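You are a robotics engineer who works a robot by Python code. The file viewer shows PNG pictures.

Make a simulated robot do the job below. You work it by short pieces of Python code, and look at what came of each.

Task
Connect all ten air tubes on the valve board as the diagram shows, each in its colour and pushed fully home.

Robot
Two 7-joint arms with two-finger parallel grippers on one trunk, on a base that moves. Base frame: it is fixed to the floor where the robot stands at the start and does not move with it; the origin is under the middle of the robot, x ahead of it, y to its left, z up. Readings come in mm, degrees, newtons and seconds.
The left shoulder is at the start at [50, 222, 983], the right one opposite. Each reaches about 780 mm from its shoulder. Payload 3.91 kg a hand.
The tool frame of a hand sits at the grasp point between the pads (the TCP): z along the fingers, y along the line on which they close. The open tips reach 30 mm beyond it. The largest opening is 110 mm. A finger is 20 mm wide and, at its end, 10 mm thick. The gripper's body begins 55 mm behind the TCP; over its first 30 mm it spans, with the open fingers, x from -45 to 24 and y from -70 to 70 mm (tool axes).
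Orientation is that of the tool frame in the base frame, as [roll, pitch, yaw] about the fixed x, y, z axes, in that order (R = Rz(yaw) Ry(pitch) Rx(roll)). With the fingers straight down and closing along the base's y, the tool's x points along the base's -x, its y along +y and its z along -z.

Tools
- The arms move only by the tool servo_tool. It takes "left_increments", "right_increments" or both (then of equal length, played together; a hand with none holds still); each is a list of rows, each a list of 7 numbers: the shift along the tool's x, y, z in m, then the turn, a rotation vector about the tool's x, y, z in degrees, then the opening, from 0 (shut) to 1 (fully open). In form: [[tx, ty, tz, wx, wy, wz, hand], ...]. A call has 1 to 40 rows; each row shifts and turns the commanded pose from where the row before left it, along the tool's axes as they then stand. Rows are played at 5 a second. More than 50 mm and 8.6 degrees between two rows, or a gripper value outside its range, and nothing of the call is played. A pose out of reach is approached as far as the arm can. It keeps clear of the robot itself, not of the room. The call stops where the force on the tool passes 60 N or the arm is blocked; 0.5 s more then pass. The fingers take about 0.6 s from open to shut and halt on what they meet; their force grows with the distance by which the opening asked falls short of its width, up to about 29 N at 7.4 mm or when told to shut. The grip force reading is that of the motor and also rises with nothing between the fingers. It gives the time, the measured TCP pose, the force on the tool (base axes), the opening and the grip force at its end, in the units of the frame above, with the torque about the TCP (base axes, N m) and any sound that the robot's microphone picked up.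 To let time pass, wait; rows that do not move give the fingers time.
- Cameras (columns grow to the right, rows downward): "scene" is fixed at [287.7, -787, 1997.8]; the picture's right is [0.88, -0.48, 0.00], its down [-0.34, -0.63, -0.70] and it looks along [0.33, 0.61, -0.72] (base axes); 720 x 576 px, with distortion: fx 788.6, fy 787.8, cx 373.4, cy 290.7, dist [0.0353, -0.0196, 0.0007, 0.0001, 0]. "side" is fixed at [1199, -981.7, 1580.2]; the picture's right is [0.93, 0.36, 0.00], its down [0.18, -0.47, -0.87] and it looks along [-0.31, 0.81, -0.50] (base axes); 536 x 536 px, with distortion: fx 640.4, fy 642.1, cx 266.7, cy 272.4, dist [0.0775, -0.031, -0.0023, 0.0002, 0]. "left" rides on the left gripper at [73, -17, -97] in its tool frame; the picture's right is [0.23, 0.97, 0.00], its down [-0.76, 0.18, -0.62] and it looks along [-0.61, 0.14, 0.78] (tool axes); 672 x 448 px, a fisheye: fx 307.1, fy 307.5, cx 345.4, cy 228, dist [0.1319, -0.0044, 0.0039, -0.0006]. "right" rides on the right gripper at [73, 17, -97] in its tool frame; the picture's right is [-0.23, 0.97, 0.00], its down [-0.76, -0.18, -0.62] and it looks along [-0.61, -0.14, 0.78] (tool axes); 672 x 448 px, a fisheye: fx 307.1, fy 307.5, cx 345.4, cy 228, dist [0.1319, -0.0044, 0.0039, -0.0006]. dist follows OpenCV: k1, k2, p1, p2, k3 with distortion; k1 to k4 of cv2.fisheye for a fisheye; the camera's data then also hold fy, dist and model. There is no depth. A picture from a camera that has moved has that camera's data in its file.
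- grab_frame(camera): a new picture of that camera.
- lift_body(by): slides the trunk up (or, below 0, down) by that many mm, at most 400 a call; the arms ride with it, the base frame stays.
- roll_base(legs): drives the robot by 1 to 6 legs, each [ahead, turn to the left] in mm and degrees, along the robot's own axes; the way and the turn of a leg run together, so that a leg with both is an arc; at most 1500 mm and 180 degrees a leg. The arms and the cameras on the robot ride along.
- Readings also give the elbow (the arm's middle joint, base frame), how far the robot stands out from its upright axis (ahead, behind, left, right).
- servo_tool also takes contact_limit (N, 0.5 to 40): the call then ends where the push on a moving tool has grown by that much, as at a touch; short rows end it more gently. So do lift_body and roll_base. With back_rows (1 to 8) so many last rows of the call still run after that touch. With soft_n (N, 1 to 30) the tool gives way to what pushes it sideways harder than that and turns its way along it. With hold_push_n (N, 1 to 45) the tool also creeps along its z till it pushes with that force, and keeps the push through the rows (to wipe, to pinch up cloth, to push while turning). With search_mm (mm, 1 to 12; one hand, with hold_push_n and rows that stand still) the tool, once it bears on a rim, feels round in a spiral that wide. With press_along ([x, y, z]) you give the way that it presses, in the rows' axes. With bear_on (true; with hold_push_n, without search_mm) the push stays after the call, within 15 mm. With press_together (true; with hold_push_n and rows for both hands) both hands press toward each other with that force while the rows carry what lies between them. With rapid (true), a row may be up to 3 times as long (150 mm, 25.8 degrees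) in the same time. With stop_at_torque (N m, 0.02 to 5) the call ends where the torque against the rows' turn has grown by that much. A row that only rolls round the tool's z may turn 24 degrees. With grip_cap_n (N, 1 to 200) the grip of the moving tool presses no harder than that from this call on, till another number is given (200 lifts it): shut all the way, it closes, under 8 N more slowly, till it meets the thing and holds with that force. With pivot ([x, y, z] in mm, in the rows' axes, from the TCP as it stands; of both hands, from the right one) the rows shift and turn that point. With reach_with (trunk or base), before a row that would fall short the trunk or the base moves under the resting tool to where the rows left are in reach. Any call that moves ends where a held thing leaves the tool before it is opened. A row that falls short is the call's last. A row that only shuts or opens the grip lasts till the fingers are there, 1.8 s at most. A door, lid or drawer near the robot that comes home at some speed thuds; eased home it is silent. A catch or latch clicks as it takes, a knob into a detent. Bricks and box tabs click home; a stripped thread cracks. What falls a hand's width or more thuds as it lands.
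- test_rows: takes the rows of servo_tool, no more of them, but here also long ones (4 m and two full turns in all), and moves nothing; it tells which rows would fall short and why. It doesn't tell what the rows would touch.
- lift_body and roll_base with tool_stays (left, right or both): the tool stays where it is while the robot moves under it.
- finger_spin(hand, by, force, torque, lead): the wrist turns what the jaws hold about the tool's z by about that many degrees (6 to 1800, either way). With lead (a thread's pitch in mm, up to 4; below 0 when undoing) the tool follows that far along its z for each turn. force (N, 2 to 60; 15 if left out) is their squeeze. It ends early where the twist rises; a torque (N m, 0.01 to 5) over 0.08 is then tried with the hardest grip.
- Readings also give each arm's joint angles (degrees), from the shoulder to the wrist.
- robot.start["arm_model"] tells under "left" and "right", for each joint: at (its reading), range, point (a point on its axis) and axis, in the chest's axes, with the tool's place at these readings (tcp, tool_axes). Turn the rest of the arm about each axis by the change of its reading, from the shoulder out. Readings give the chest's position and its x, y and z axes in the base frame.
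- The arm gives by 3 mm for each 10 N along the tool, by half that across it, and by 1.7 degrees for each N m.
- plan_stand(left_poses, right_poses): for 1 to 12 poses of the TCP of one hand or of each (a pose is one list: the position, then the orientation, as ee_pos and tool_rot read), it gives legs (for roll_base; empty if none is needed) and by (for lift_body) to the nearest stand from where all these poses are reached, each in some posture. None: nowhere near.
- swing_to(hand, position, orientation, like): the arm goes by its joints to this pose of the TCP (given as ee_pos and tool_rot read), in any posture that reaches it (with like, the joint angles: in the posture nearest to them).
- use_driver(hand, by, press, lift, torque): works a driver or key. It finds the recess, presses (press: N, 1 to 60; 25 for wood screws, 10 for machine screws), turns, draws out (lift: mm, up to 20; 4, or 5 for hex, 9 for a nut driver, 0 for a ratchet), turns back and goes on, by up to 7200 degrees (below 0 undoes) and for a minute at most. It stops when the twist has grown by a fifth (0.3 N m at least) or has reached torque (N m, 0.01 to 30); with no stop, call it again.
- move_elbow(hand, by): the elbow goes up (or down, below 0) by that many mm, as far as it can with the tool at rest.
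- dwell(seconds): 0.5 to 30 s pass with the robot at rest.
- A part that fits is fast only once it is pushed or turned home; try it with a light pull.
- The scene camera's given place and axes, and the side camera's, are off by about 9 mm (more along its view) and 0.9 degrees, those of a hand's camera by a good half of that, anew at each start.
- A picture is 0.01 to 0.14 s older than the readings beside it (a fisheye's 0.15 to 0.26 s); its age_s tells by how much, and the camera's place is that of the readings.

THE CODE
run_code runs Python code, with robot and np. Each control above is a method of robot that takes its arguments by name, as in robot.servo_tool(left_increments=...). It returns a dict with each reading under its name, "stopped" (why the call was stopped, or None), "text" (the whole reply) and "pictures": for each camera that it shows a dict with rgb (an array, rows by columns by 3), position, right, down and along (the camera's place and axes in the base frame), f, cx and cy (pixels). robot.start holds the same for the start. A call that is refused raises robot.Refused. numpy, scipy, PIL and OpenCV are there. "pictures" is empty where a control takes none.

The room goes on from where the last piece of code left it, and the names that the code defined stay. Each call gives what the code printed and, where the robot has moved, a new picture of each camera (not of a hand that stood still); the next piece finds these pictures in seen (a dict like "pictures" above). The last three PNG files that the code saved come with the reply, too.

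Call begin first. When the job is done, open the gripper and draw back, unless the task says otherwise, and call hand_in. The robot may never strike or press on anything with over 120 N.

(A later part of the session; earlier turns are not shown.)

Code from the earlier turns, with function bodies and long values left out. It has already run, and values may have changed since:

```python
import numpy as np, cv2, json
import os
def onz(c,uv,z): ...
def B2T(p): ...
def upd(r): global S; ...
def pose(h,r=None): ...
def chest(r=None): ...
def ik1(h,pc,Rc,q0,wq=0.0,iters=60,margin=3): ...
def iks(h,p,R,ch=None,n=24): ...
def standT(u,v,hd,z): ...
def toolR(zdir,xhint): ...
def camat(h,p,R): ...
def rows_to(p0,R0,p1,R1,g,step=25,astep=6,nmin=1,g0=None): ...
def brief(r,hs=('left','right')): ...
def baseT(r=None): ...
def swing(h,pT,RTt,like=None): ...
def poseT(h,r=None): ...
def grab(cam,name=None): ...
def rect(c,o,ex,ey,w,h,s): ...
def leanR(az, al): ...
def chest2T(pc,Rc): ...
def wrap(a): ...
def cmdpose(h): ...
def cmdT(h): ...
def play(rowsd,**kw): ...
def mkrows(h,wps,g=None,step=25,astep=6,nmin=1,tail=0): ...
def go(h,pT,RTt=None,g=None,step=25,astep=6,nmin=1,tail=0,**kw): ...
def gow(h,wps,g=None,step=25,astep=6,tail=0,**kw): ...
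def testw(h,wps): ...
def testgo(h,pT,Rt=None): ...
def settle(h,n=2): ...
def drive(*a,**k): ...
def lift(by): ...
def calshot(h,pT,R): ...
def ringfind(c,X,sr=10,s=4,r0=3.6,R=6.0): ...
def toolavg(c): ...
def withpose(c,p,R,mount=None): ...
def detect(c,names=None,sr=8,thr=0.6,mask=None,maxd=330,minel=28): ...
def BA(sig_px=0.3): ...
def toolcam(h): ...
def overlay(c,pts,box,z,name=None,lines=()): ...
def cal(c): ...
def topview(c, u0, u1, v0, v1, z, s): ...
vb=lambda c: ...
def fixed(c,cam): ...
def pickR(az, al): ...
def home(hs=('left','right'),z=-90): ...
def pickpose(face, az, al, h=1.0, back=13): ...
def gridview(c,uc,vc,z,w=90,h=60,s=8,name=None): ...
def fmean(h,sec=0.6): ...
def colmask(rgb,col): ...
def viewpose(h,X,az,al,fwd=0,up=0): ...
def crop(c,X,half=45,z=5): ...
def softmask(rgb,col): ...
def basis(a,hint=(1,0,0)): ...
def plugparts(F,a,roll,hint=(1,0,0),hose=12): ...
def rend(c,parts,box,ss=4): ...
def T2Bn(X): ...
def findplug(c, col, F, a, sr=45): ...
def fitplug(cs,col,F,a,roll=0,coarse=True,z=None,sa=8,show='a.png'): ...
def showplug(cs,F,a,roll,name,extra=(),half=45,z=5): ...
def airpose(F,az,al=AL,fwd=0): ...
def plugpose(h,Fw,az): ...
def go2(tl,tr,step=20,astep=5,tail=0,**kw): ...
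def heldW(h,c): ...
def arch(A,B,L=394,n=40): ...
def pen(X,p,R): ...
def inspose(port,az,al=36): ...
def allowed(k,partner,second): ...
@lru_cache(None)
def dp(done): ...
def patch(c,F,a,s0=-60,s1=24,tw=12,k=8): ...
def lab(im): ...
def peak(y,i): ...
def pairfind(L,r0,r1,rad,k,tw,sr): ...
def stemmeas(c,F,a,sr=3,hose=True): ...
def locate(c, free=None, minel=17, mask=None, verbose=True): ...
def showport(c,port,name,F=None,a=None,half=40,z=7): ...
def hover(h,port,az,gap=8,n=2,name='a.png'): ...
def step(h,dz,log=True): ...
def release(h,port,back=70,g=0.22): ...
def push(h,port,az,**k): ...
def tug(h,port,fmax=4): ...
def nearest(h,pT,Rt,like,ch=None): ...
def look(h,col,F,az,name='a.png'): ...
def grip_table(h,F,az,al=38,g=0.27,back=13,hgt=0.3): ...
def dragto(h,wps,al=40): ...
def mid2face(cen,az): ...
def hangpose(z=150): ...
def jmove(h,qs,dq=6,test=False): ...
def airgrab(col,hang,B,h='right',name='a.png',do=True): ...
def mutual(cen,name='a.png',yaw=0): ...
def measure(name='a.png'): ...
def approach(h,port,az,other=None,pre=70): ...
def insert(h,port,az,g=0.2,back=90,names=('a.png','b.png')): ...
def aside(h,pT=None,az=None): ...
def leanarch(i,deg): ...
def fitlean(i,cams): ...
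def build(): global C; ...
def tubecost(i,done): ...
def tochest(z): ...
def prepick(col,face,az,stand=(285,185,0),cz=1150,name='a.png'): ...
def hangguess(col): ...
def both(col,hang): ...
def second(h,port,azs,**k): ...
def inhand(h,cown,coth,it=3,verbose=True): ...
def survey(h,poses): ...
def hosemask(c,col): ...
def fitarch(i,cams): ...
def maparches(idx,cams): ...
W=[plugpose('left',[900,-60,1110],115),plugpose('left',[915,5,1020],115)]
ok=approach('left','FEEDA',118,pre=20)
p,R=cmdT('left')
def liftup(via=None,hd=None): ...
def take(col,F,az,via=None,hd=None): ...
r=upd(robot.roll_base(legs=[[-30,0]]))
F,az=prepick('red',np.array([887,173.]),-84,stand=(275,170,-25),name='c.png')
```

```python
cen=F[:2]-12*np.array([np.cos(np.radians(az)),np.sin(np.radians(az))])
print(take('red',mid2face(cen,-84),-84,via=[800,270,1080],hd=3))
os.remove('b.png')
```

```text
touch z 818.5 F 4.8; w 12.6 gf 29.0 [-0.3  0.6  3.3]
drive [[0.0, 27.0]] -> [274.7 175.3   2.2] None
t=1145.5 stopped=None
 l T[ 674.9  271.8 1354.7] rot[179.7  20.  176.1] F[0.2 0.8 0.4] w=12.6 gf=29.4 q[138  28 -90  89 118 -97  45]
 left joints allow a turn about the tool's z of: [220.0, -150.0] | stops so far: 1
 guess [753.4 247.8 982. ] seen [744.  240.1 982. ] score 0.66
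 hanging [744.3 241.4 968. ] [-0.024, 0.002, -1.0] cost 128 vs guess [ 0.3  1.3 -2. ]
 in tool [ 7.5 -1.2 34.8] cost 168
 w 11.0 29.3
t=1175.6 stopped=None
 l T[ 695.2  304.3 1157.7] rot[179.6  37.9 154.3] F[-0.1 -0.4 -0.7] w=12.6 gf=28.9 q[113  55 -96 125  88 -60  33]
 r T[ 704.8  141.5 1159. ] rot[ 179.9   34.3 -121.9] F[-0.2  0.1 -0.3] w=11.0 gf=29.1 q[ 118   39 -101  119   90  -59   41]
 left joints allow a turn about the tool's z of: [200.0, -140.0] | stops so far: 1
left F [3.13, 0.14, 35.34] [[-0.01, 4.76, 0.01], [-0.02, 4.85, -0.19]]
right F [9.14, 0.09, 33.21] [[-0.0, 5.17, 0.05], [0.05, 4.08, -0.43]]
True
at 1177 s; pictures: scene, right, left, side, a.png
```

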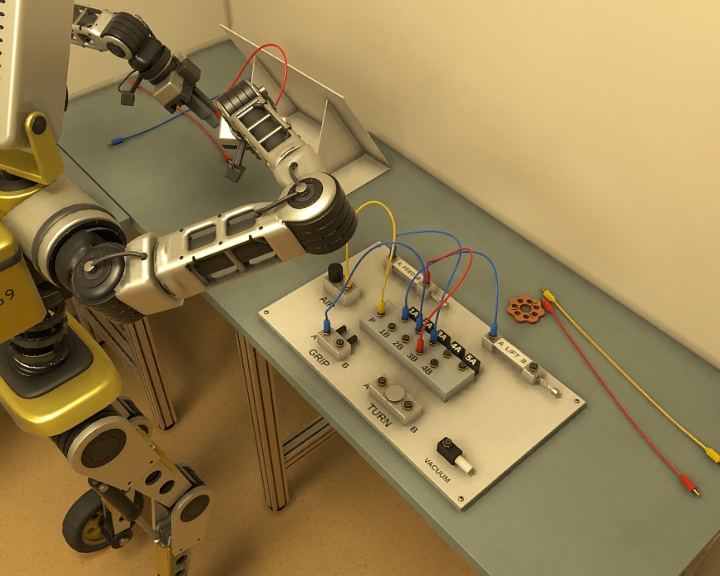

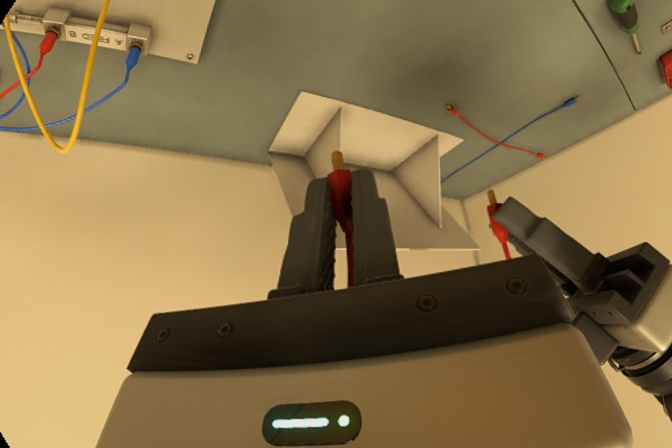

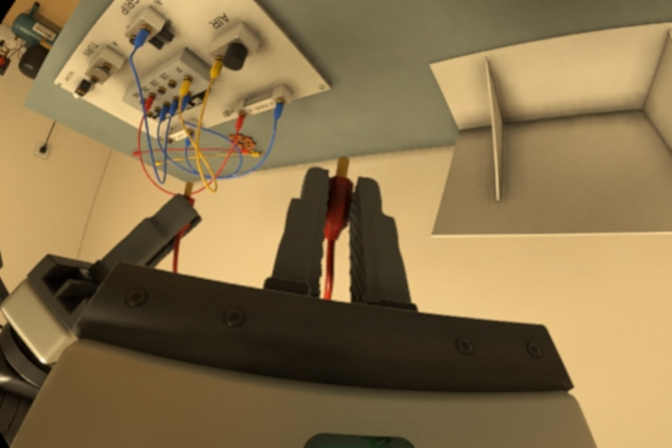

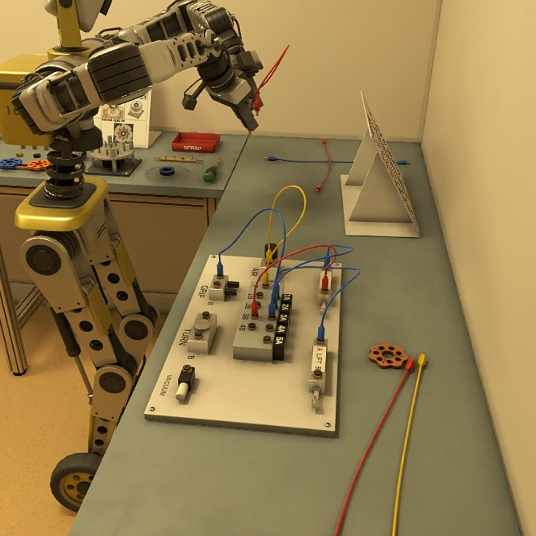

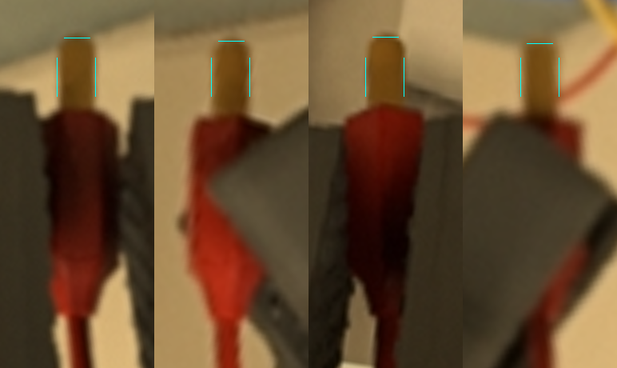

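```python
r=drive(255,-215,10)
r=go2(plugpose('left',[715,-160,1080],200),plugpose('right',[800,-340,1110],230),step=18); brief(r)
print(second('left','1B',(205,200,195),g=0.19))
```

```text
drive [[0.0, -95.0], [391.0, 0.0], [0.0, 103.0]] -> [ 249.3 -219.9    8.6] None
t=1190.1 stopped=None
 l T[ 694.7 -166.3 1110.2] rot[ 179.9   37.9 -145.9] F[ 0.1 -0.1  0.4] w=12.6 gf=29.0 q[ 109    8 -101  106   70  -90  110]
 r T[ 792.  -350.1 1140.5] rot[ 180.    36.4 -116.2] F[ 0.6 -0.5 -0.2] w=11.0 gf=28.2 q[ 109   59 -101  104   99  -57    3]
 left joints allow a turn about the tool's z of: [280.0, -80.0] | right joints allow a turn about the tool's z of: [170.0, -170.0] | stops so far: 1
 locate [0.53, -0.59, -0.22, -0.04, -0.06, 0.01] {'4B': 0.0, '4A': 0.1, '5A': 0.0, 'GRIPB': 0.0}
 err [-0.82, 0.26, 1.75] axis [0.006, -0.003, -1.0] stem t 0.06 ds 0.33 w 4.7
 locate [-0.33, 0.02, -0.13, -0.03, -0.05, 0.02] {'4B': 0.0, '4A': 0.1, '5A': 0.1, 'GRIPB': 0.0}
 err [-0.06, -0.22, -0.81] axis [0.006, -0.004, -1.0] stem t 0.07 ds 0.10 w 4.7
 push 1B 11.4:1 10.3:2 10.0:3 8.4:3 6.6:4 7.1:5 6.5:7 4.7:9 4.6:9 3.6:11 1.5:9*snap 0.6:10 0.6:15 0.5:19 | F [-4.7  0.8 19.2] e [-0.3 -1.   0.5] w 12.2
 tug [-0.8 -2.8 -4.3] face-port [-0.2 -0.8  0.7]
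t=1222.5 stopped=None
 l T[ 706.  -161.8  983.2] rot[-179.9   38.  -140.9] F[ 0.5 -0.2  0. ] w=20.8 gf=0.0 q[  95    4 -112  100   56  -85  120]
 left joints allow a turn about the tool's z of: [300.0, -120.0] | stops so far: 1
True
at 1223 s; pictures: scene, right, left, side, a.png
```

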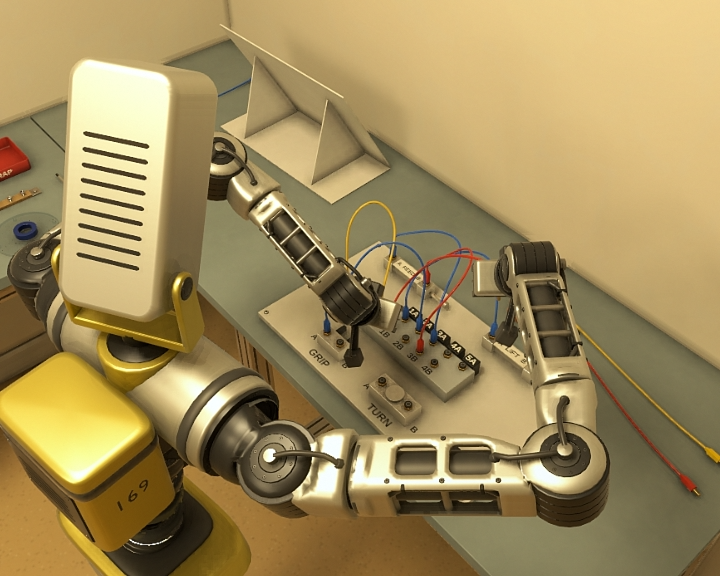

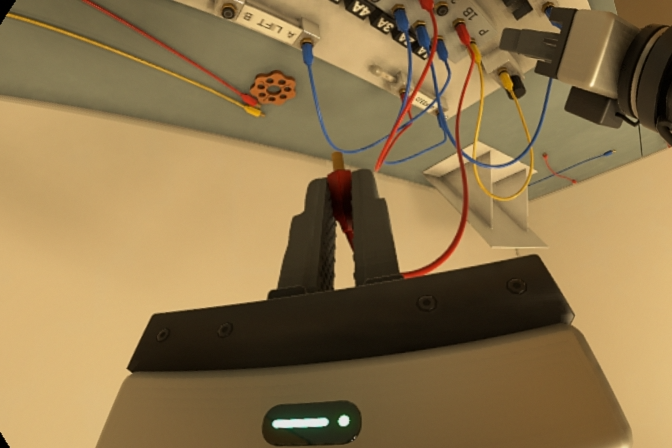

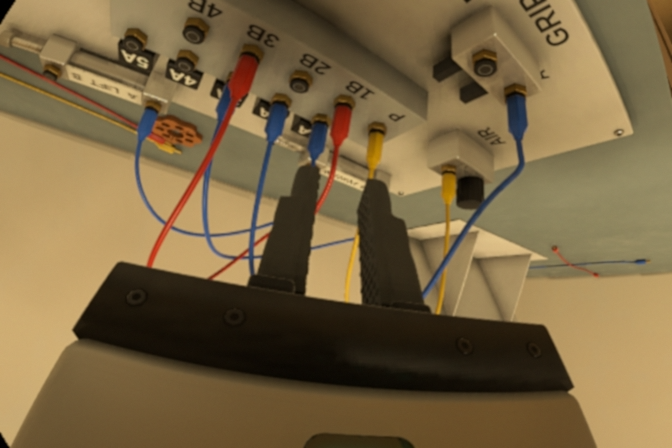

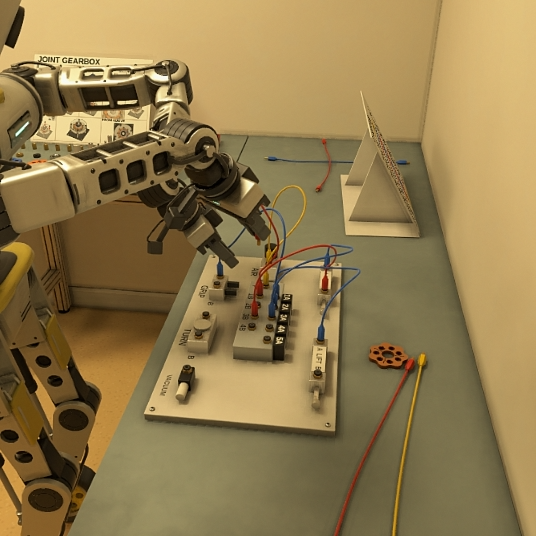

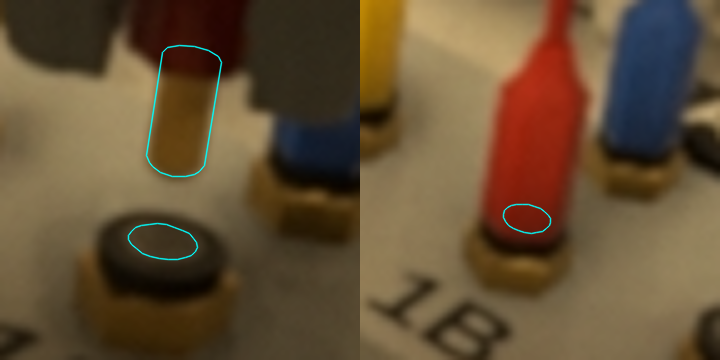

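```python
p,R=cmdT('left'); r=gow('left',[(p-R[:,2]*50+[0,0,30],R),(np.array([660,-110,1160.]),leanR(190,35)),(np.array([660,80,1170.]),leanR(170,35))],step=18,g=0.4)
if r['short'] or r['stopped']: brief(r)
W=[plugpose('right',[885,-320,1070],205),plugpose('right',[905,-352,980],200)]
print(testw('right',W))
r=gow('right',W,step=10,astep=4,tail=2); brief(r,['right'])
ok=approach('right','LIFTB',200,pre=5)
if ok: print(insert('right','LIFTB',200))
```

```text
every row is in reach
t=1232.2 stopped=None
 r T[ 893.6 -358.1 1012.1] rot[ 179.9   36.3 -145.8] F[-0.5  0.1 -0.2] w=11.0 gf=29.4 q[  97   43 -112   85   73  -43   40]
 right joints allow a turn about the tool's z of: [140.0, -220.0] | stops so far: 1
 locate [0.2, -1.23, -0.28, 0.03, 0.07, -0.09] {'4A': 0.0, 'LIFTB': 0.1}
 err [-0.8, 0.31, -0.17] axis [-0.005, -0.001, -1.0] stem t 0.17 ds 0.49 w 5.2
 locate [-1.01, -0.11, -0.11, 0.02, 0.06, 0.0] {'4A': 0.0, 'LIFTB': 0.0}
 err [-0.14, -0.21, 1.07] axis [-0.006, -0.0, -1.0] stem t 0.12 ds 0.50 w 5.1
 push LIFTB 11.3:-0 11.0:-0 9.0:1 8.2:3 7.6:4 5.9:4 5.6:6 5.2:7 4.7:8 3.5:10 3.2:12 0.6:9*snap 0.4:10 0.4:12 0.5:15 | F [-1.3 -2.2 15.4] e [0.  0.3 0.5] w 11.0
 tug [-0.5  0.7 -7.3] face-port [0.1 0.2 0.5]
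t=1260.7 stopped=None
 r T[ 844.5 -389.1  982.6] rot[ 180.    36.4 -145.8] F[-0.8  0.7 -0.4] w=22.3 gf=0.1 q[  95   53 -114   98   62  -41   49]
 right joints allow a turn about the tool's z of: [130.0, -230.0] | stops so far: 1
True
at 1261 s; pictures: scene, right, left, side, a.png
```

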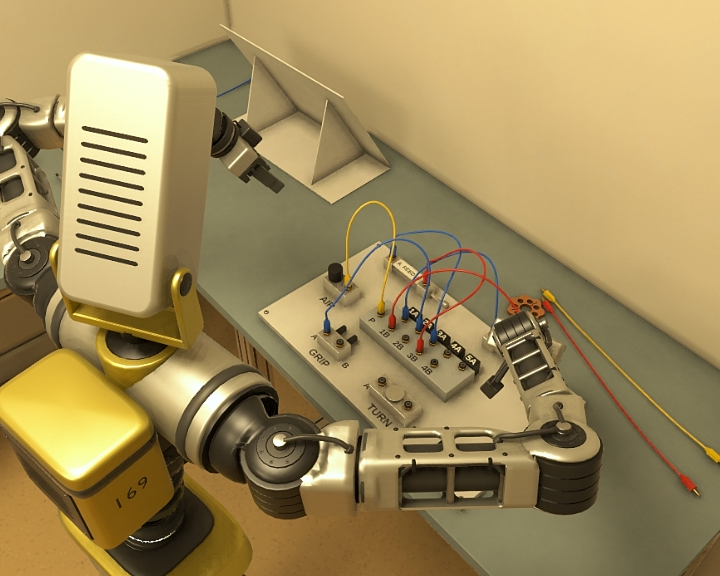

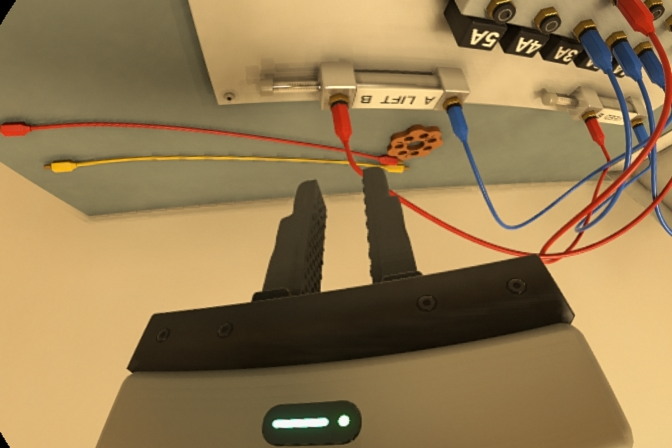

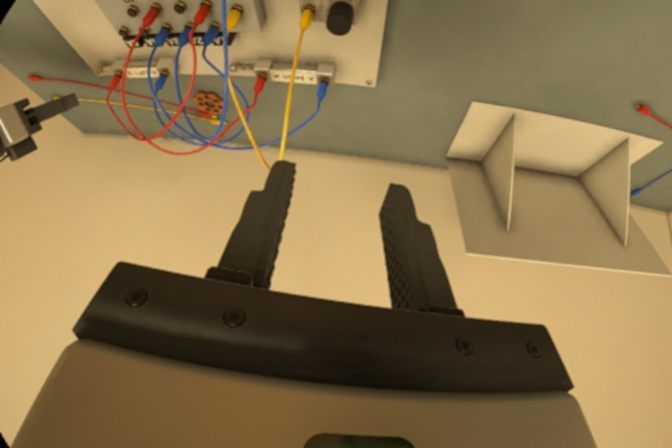

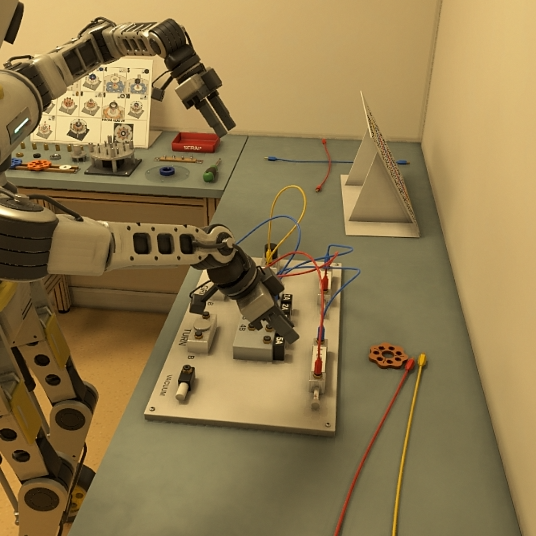

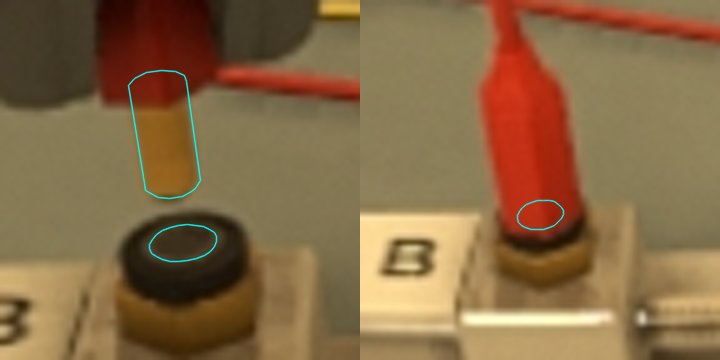

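```python
aside('right',[660,-470,1150])
s1,d1=fixed(seen['scene'],'scene'),fixed(seen['side'],'side')
print(B2T(onz(d1,(318,187),826)),B2T(onz(d1,(272,158.5),826)))
F,az=prepick('red',mid2face((858,557),-62),-62,stand=(275,195,-20),name=None)
F,az=look('left','red',np.array([858,545,826.]),-100,'c.png')
```

```text
[860.9 571.7 826. ] [694.5 796.8 826. ]
drive [[0.0, 78.0], [416.0, 0.0], [0.0, -106.0]] -> [270.7 203.6 -20.1] None
t=1285.9 stopped=None
 l T[849.7 573.7 890.4] rot[-179.9  -52.3  -47.7] F[-0.4 -0.1 -0.1] w=49.1 gf=0.0 q[  78   88 -110   66  165  -55   79]
 left joints allow a turn about the tool's z of: [250.0, -90.0] | stops so far: 1
 face [865.  546.4 825.9] az -73.2 cost 302
 face [859.3 546.5 826. ] az -102.5 cost 58
at 1286 s; pictures: scene, right, left, side, c.png
```

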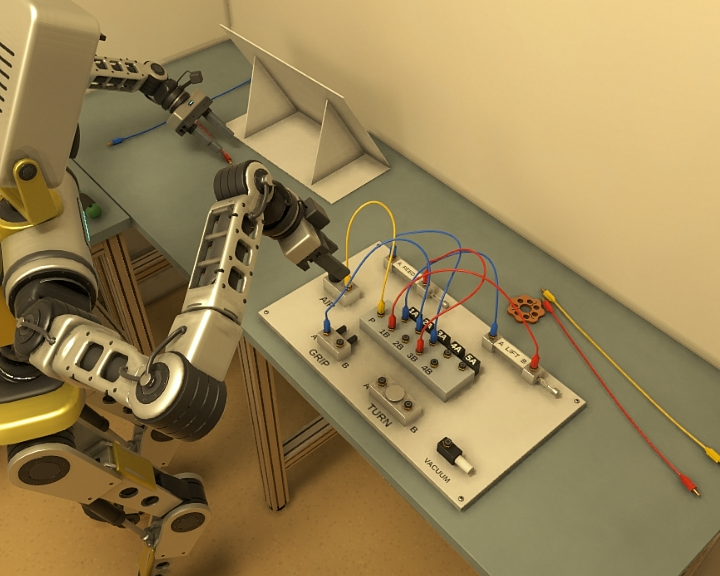

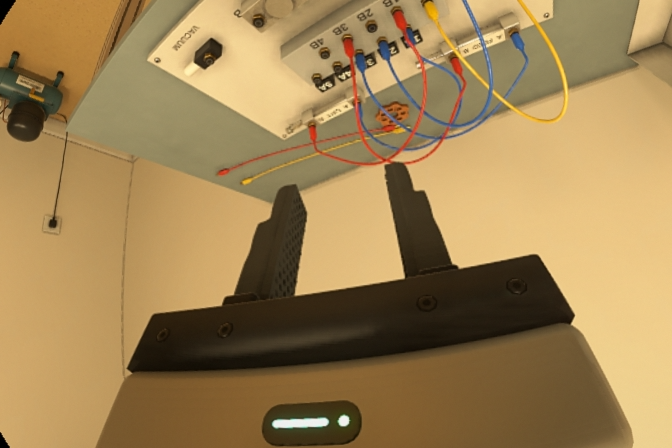

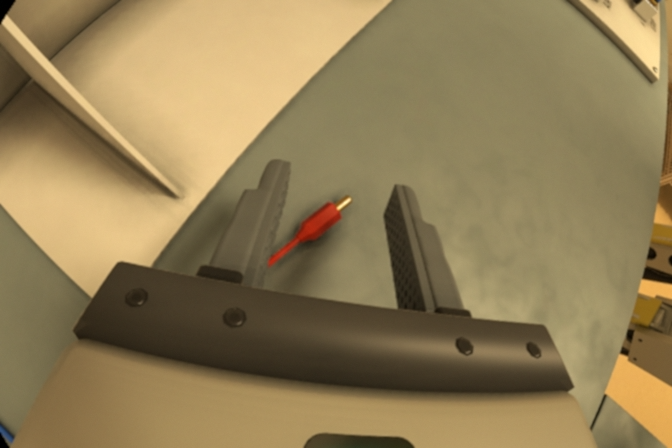

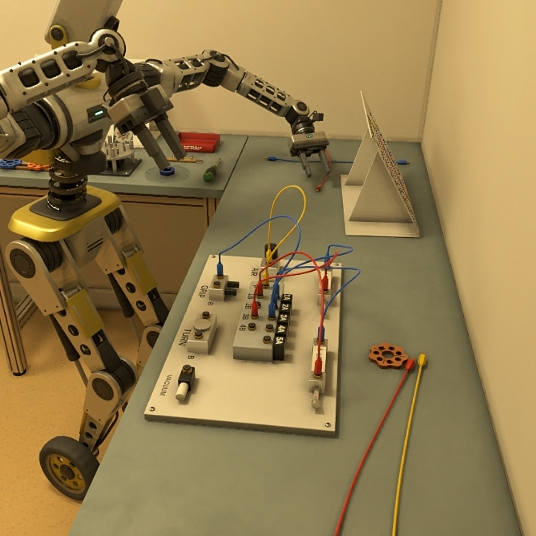

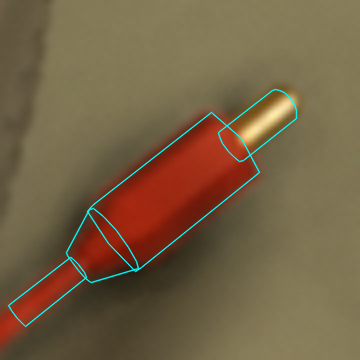

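```python
cen=F[:2]-12*np.array([np.cos(np.radians(az)),np.sin(np.radians(az))])
ok=grip_table('left',mid2face(cen,-64),-64,38,g=0.33); print(ok)
if ok:
    r=dragto('left',[(830,470,-75),(785,330,-92),(775,250,-92)],al=38)
    p,R=pickpose((775,250),-92,38,h=45); go('left',p,R,g=0.45,tail=3)
    F,az=look('left','red',np.array([775,250,826]),-92,'c.png')
```

```text
touch z 818.5 F 3.6; w 12.6 gf 29.2 [-0.4 -0.3  2.8]
True
t=1303.8 stopped=None
 l T[777.5 280.1 857. ] rot[-179.8  -51.9  -77.7] F[-0.4 -0.1  0.4] w=12.6 gf=28.7 q[ 18  56 -26  95 103 -61 114]
 left joints allow a turn about the tool's z of: [280.0, -60.0] | stops so far: 1
 face [776.2 243.  826. ] az -91.2 cost 50
at 1309 s; pictures: scene, left, side, c.png
```

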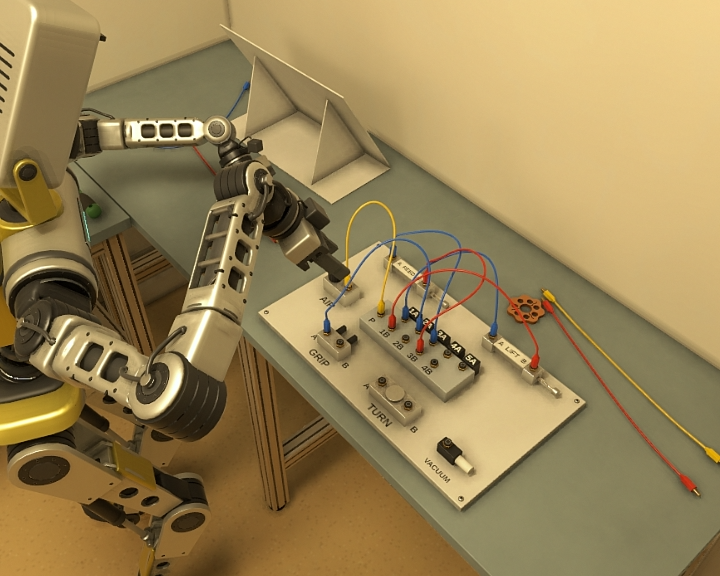

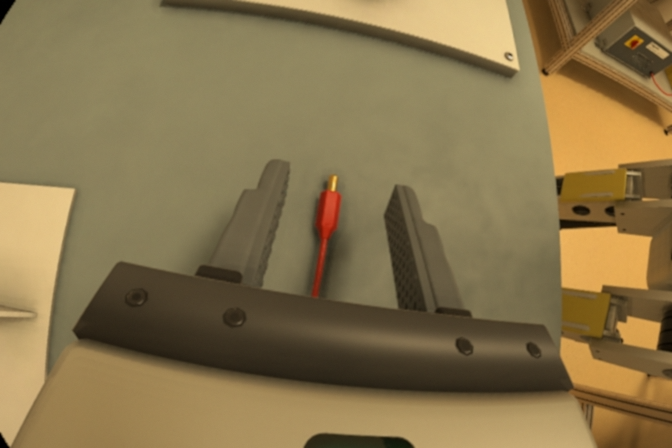

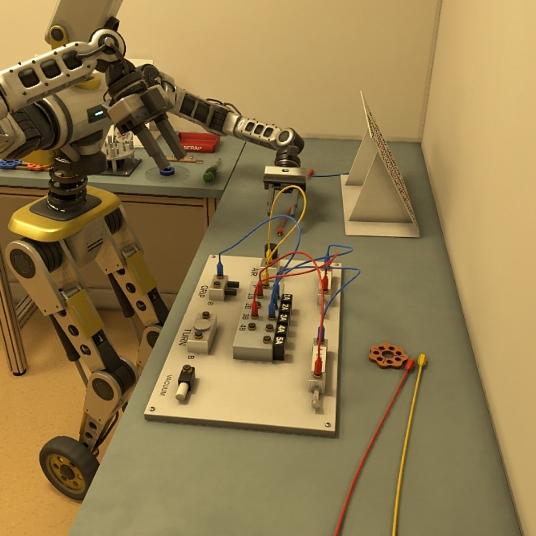

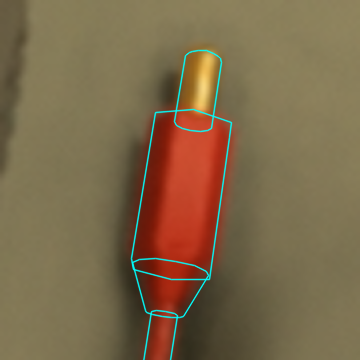

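```python
r=upd(robot.move_elbow(hand='left',by=110)); print(r['left_joint angles'])
print(take('red',F,az,via=[770,340,1080],hd=3))
os.remove('b.png')
```

```text
[71.8, 71.8, -94.8, 98.4, 136.0, -40.6, 102.5]
 touch z 818.5 F 6.4; w 12.8 gf 29.3 [-0.2  0.5  0.9]
drive [[0.0, 23.0]] -> [271.5 202.4   3. ] None
t=1334.1 stopped=None
 l T[ 672.6  312.8 1352.4] rot[-179.9   20.   176.8] F[-0.2  0.4 -0.5] w=12.8 gf=29.3 q[137  29 -90  89 118 -97  44]
 left joints allow a turn about the tool's z of: [220.0, -150.0] | stops so far: 1
 guess [751.6 286.7 980.3] seen [741.4 290.2 980.3] score 0.66
 hanging [742.7 291.  966. ] [-0.009, 0.028, -1.0] cost 128 vs guess [ 1.3  0.8 -2.4]
 in tool [ 5.5  0.5 35.5] cost 176
 w 11.3 29.0
t=1363.8 stopped=None
 l T[ 686.9  341.1 1156. ] rot[-179.9   38.1  155. ] F[ 1.  -0.1  0.2] w=12.8 gf=29.0 q[113  56 -96 126  88 -60  33]
 r T[ 702.4  175.6 1157.9] rot[ 179.9   32.4 -120.9] F[ 0.4 -0.1 -0.6] w=11.3 gf=28.3 q[ 128   37 -112  118   98  -52   39]
 left joints allow a turn about the tool's z of: [200.0, -140.0] | stops so far: 1
left F [3.8, 0.27, 37.76] [[-0.01, 4.74, 0.08], [-0.06, 4.65, -0.61]]
right F [6.39, 0.38, 35.49] [[0.0, 5.08, -0.06], [-0.08, 4.42, 0.47]]
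True
at 1365 s; pictures: scene, right, left, side, a.png
```

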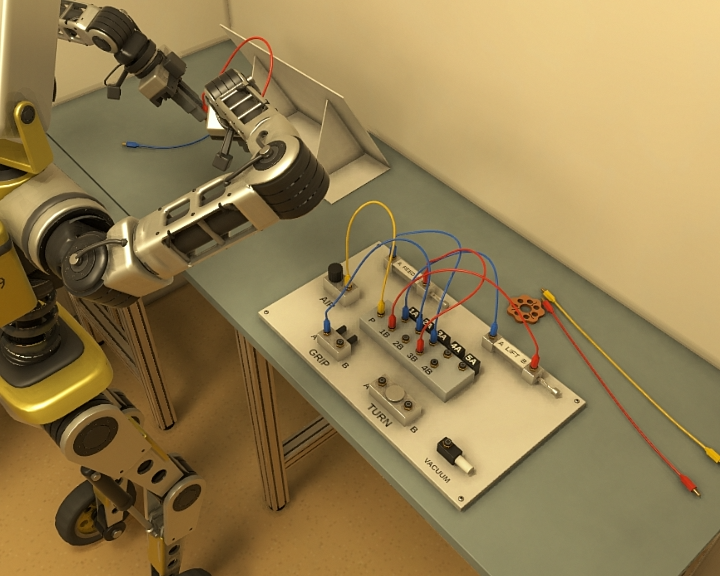

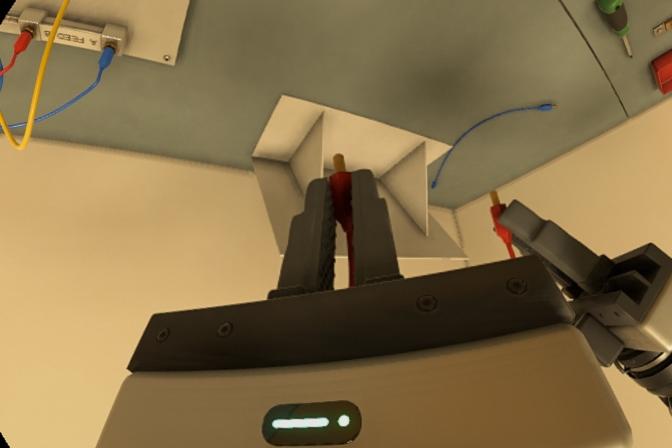

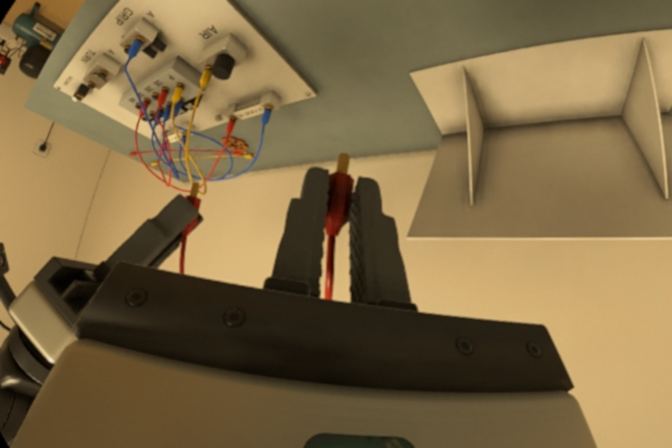

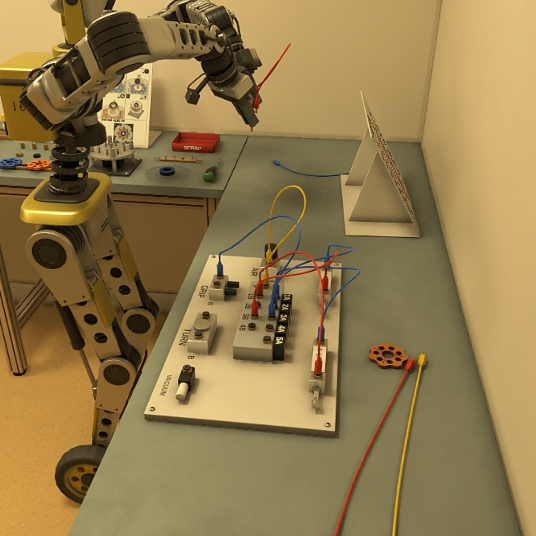

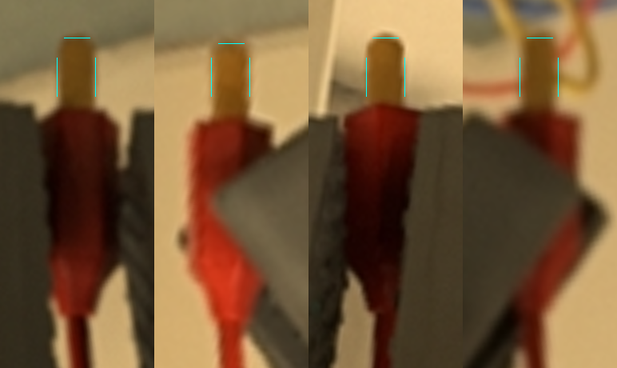

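```python
r=drive(215,-165,0)
r=go2(plugpose('left',[660,-10,1100],145),plugpose('right',[690,-185,1070],190),step=18); brief(r)
print(second('right','2B',(186,190),g=0.17))
```

```text
drive [[0.0, -102.0], [372.0, 0.0], [0.0, 99.0]] -> [ 218.3 -172.2    1.6] None
t=1377.4 stopped=None
 l T[ 643.6    1.  1130.1] rot[-179.8   37.9  159.2] F[ 0.   0.5 -0.3] w=12.8 gf=29.4 q[110  64 -98 128  83 -59  33]
 r T[ 676.  -189.4 1101.9] rot[-179.8   36.9 -155.8] F[0.4 0.2 0.3] w=11.3 gf=28.9 q[ 125   19 -118  116   74  -60   94]
 left joints allow a turn about the tool's z of: [200.0, -140.0] | right joints allow a turn about the tool's z of: [80.0, -270.0] | stops so far: 1
 locate [-0.25, 0.21, -0.54, -0.04, 0.02, 0.02] {'2B': 0.1, '4B': 0.1, '4A': 0.1, '5A': 0.0}
 err [-0.54, 0.7, 0.17] axis [-0.0, -0.003, -1.0] stem t 0.05 ds 1.40 w 6.2
 locate [0.28, 0.58, -0.67, 0.04, 0.01, 0.06] {'2B': 0.0, '4B': 0.0, '4A': 0.1, '5A': 0.1}
 err [0.39, -0.06, -0.02] axis [0.002, -0.002, -1.0] stem t 0.06 ds 1.11 w 6.2
 push 2B 13.5:-0 11.3:0 9.5:1 8.5:4 8.4:4 7.0:3 6.1:5 4.6:7 4.5:9 3.8:11 3.2:9 -0.4:9*snap -0.6:11 -0.6:13 -0.6:17 | F [-3.5 -2.7 17.1] e [-0.7  1.3 -0.6] w 11.3
 tug [-2.4 -0.3 -7. ] face-port [ 0.3  0.5 -0.2]
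t=1410.2 stopped=None
 r T[ 704.6 -177.2  987.7] rot[ 179.8   36.5 -159.9] F[-0.3  0.4 -0.7] w=19.0 gf=0.1 q[ 103   15 -119  106   55  -63  101]
 right joints allow a turn about the tool's z of: [150.0, -290.0] | stops so far: 1
True
at 1410 s; pictures: scene, right, left, side, a.png
```

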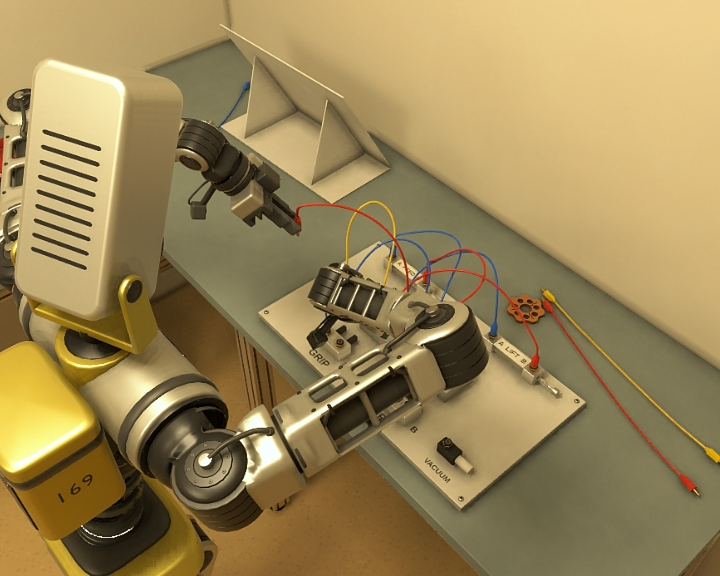

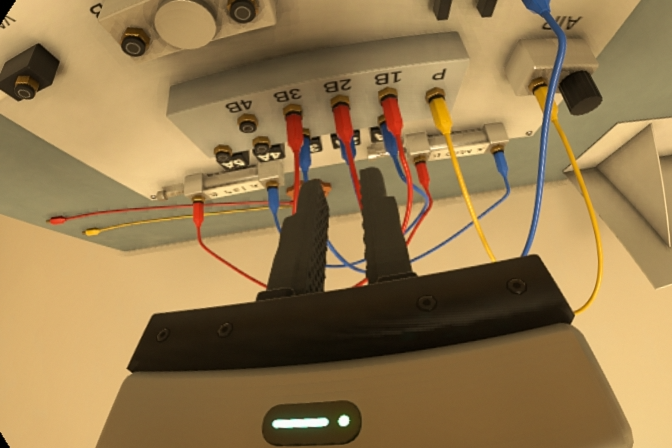

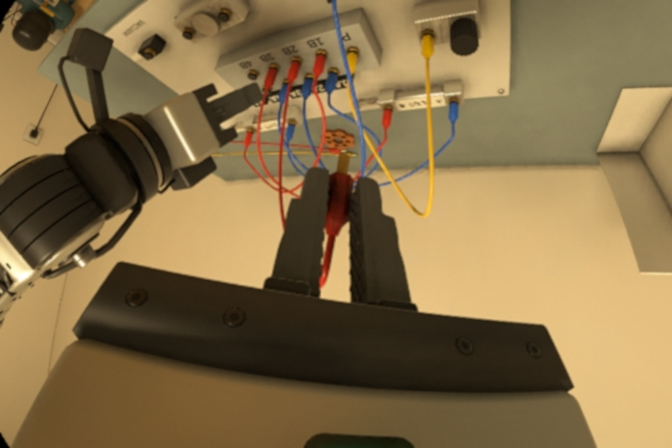

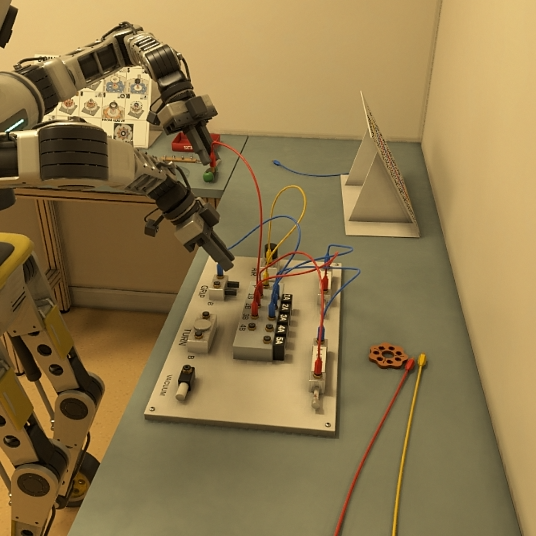

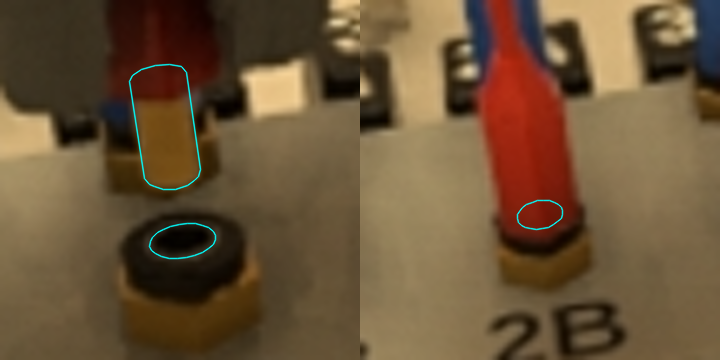

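```python
aside('right',[620,-440,1130])
r=go('left',*plugpose('left',[630,-100,1040],185),step=15); brief(r,['left'])
print(second('left','GRIPB',(188,182,176),g=0.18))
```

```text
t=1416.5 stopped=None
 l T[ 610.4 -103.9 1070.9] rot[-179.8   38.1 -160.9] F[ 0.7 -0.3 -0.5] w=12.8 gf=29.1 q[ 103   25 -101  130   60  -91  111]
 left joints allow a turn about the tool's z of: [300.0, -80.0] | stops so far: 1
 locate [-0.23, -0.12, -0.28, 0.01, 0.01, -0.01] {'TURNA': 0.0}
 err [0.23, 1.65, 0.18] axis [-0.0, 0.002, -1.0] stem t 0.06 ds 0.26 w 4.6
 locate [0.06, 0.07, 0.67, 0.0, -0.01, -0.01] {'GRIPB': 0.0, 'TURNA': 0.0}
 err [0.57, -0.12, -0.12] axis [0.0, 0.002, -1.0] stem t -0.02 ds 0.22 w 4.7
 push GRIPB 12.1:-0 11.2:1 10.2:3 8.2:5 6.2:3 6.7:5 6.4:6 4.8:9 4.1:11 1.0:9 1.0:9*snap 0.9:12 0.9:15 1.0:19 | F [-0.9  2.1 18.5] e [0.6 0.2 1. ] w 12.8
 tug [ 0.6 -2.7 -6.9] face-port [0.7 0.1 1. ]
t=1447.8 stopped=None
 l T[ 599.8 -105.6  981.6] rot[-179.9   38.2 -157.9] F[ 0.4 -0.5 -0.9] w=19.6 gf=0.1 q[  90   21 -111  127   44  -92  120]
 left joints allow a turn about the tool's z of: [330.0, -130.0] | stops so far: 1
True
at 1448 s; pictures: scene, right, left, side, a.png
```

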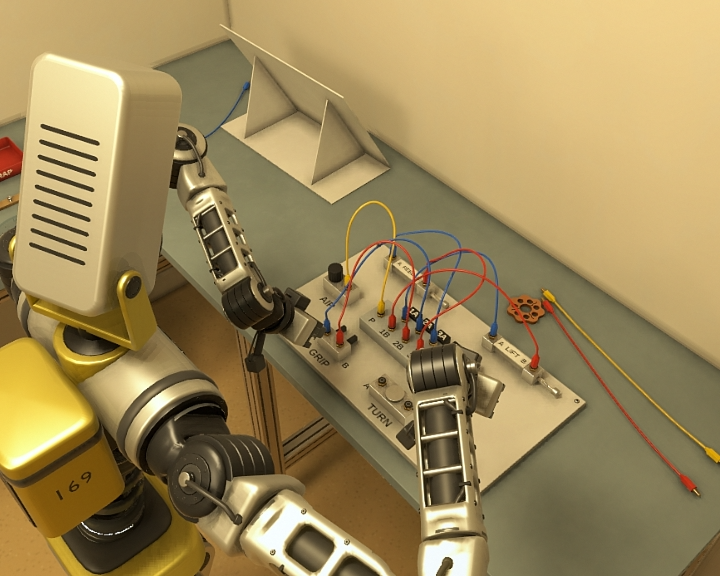

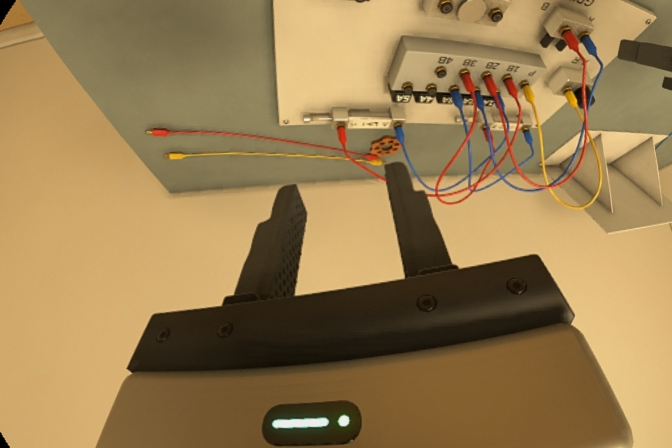

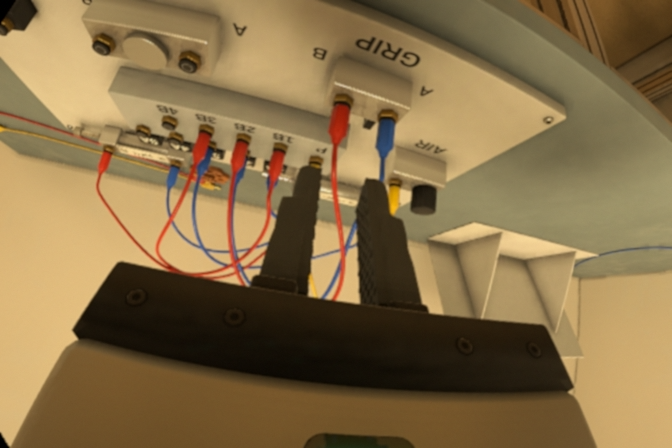

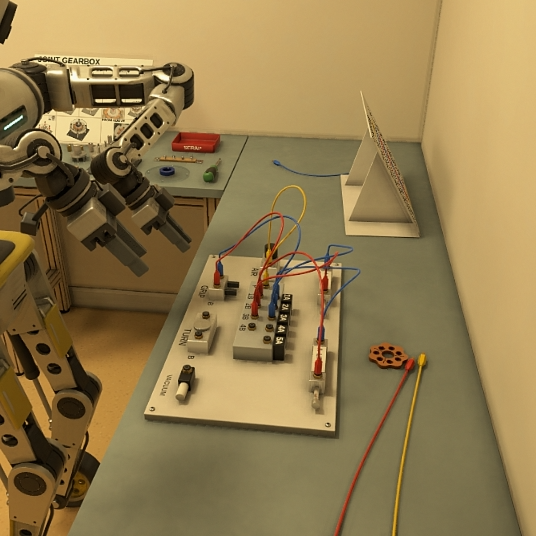

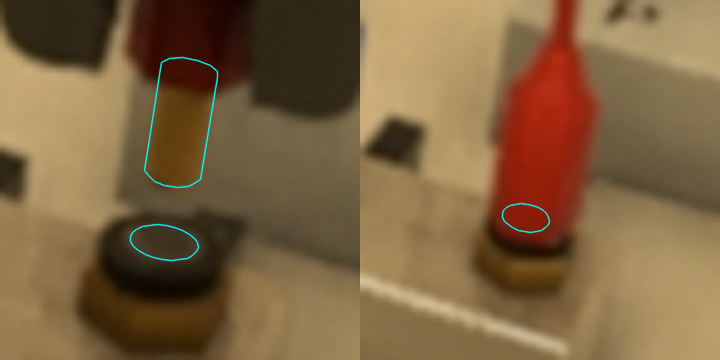

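```python
s1,d1=fixed(seen['scene'],'scene'),fixed(seen['side'],'side')
g3=B2T(onz(d1,(276.5,162.5),826)); print(g3)
p,R=cmdT('left'); r=go('left',p+[-10,20,150],R,g=0.45)
r=home(z=-30); drive(275,195,0)
Rv=pickR(150,90)
r=go('left',[690,740,1080],Rv,g=0.6); ph,Rh=cmdT('right'); go('right',ph+[0,0,70],Rh); tochest(1150)
r=go('left',np.r_[g3[:2],905],Rv,tail=3); brief(r,['left']); print(B2T(r['left_elbow']))
F,az=look('left','blue',g3+[-10,6,0],150,'c.png')
```

```text
[713.6 761.5 826. ]
drive [[0.0, 80.0], [372.0, 0.0], [0.0, -81.0]] -> [272.1 188.8  -0.4] None
t=1468.2 stopped=None
 l T[715.1 762.5 904.4] rot[-179.8   -0.5  163.9] F[ 0.6  0.9 -0.2] w=65.7 gf=0.1 q[ 82  71 -91  58  92 -82 -42]
 left joints allow a turn about the tool's z of: [130.0, -210.0] | stops so far: 1
[ 441.6  682.9 1134.1]
 face [706.2 760.2 826. ] az 131.1 cost 46
at 1468 s; pictures: scene, right, left, side, c.png
```

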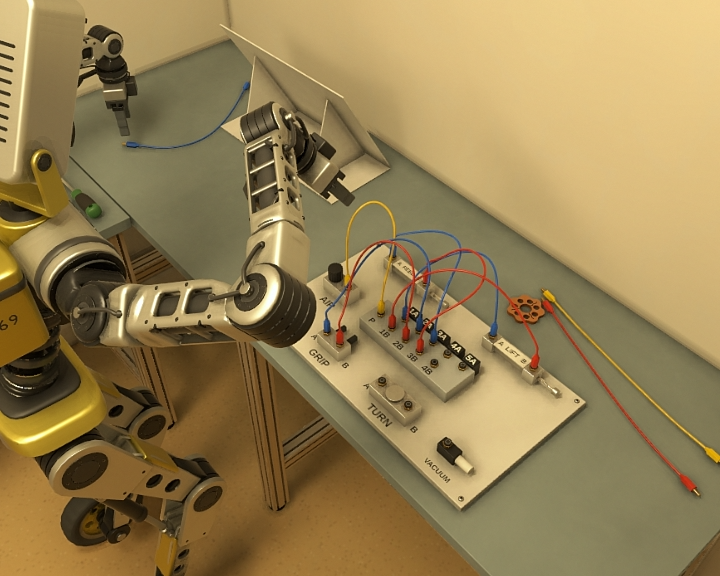

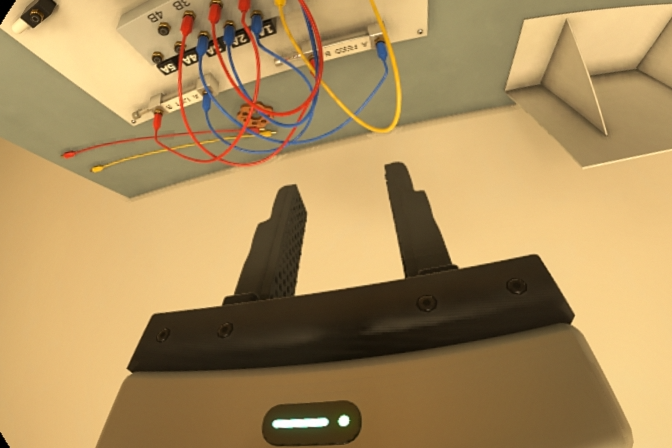

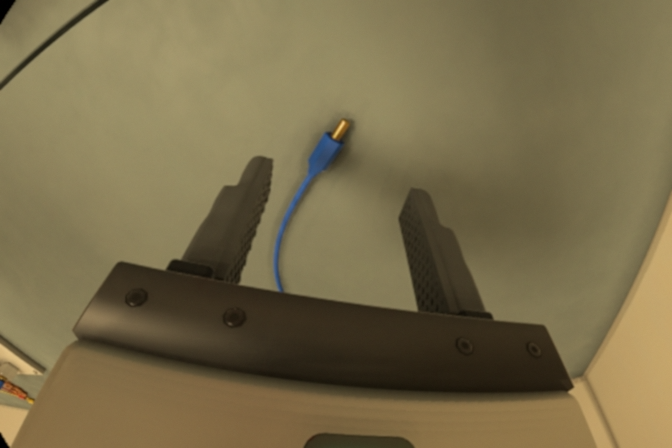

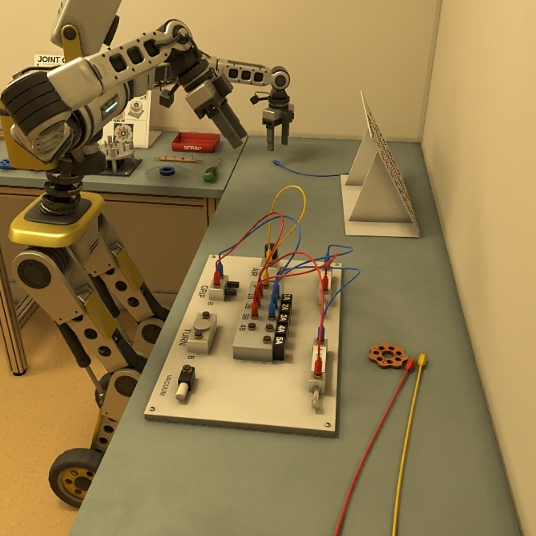

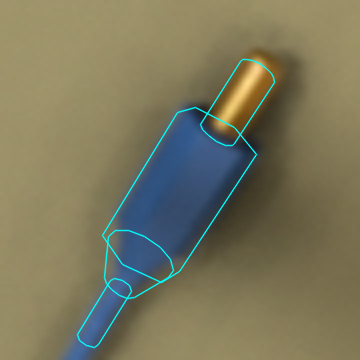

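```python
ok=grip_table('left',F,az,90,g=0.3,back=22); print(ok)
p,R=cmdT('left')
W=[(p+[0,0,40],R),(np.array([730,720,1060.]),pickR(170,90))]
r=gow('left',W,step=15); tochest(1220)
W=[(np.array([735,620,1200.]),pickR(230,80)),(np.array([725,540,1310.]),pickR(268,62))]
print(testw('left',W)); r=gow('left',W,step=15,astep=4,tail=2); brief(r,['left']); upd(robot.dwell(seconds=6))
```

```text
touch z 818.5 F 4.0; w 12.6 gf 29.1 [-0.  -0.  -0.1]
True
every row is in reach
t=1484.5 stopped=None
 l T[ 726.8  539.3 1312.3] rot[-179.9  -28.3  -77.8] F[-0.  -0.1 -0.2] w=12.6 gf=29.3 q[ 128   53  -99   58  129 -114  108]
 left joints allow a turn about the tool's z of: [280.0, -70.0] | stops so far: 1
at 1491 s; pictures: scene, right, left, side
```

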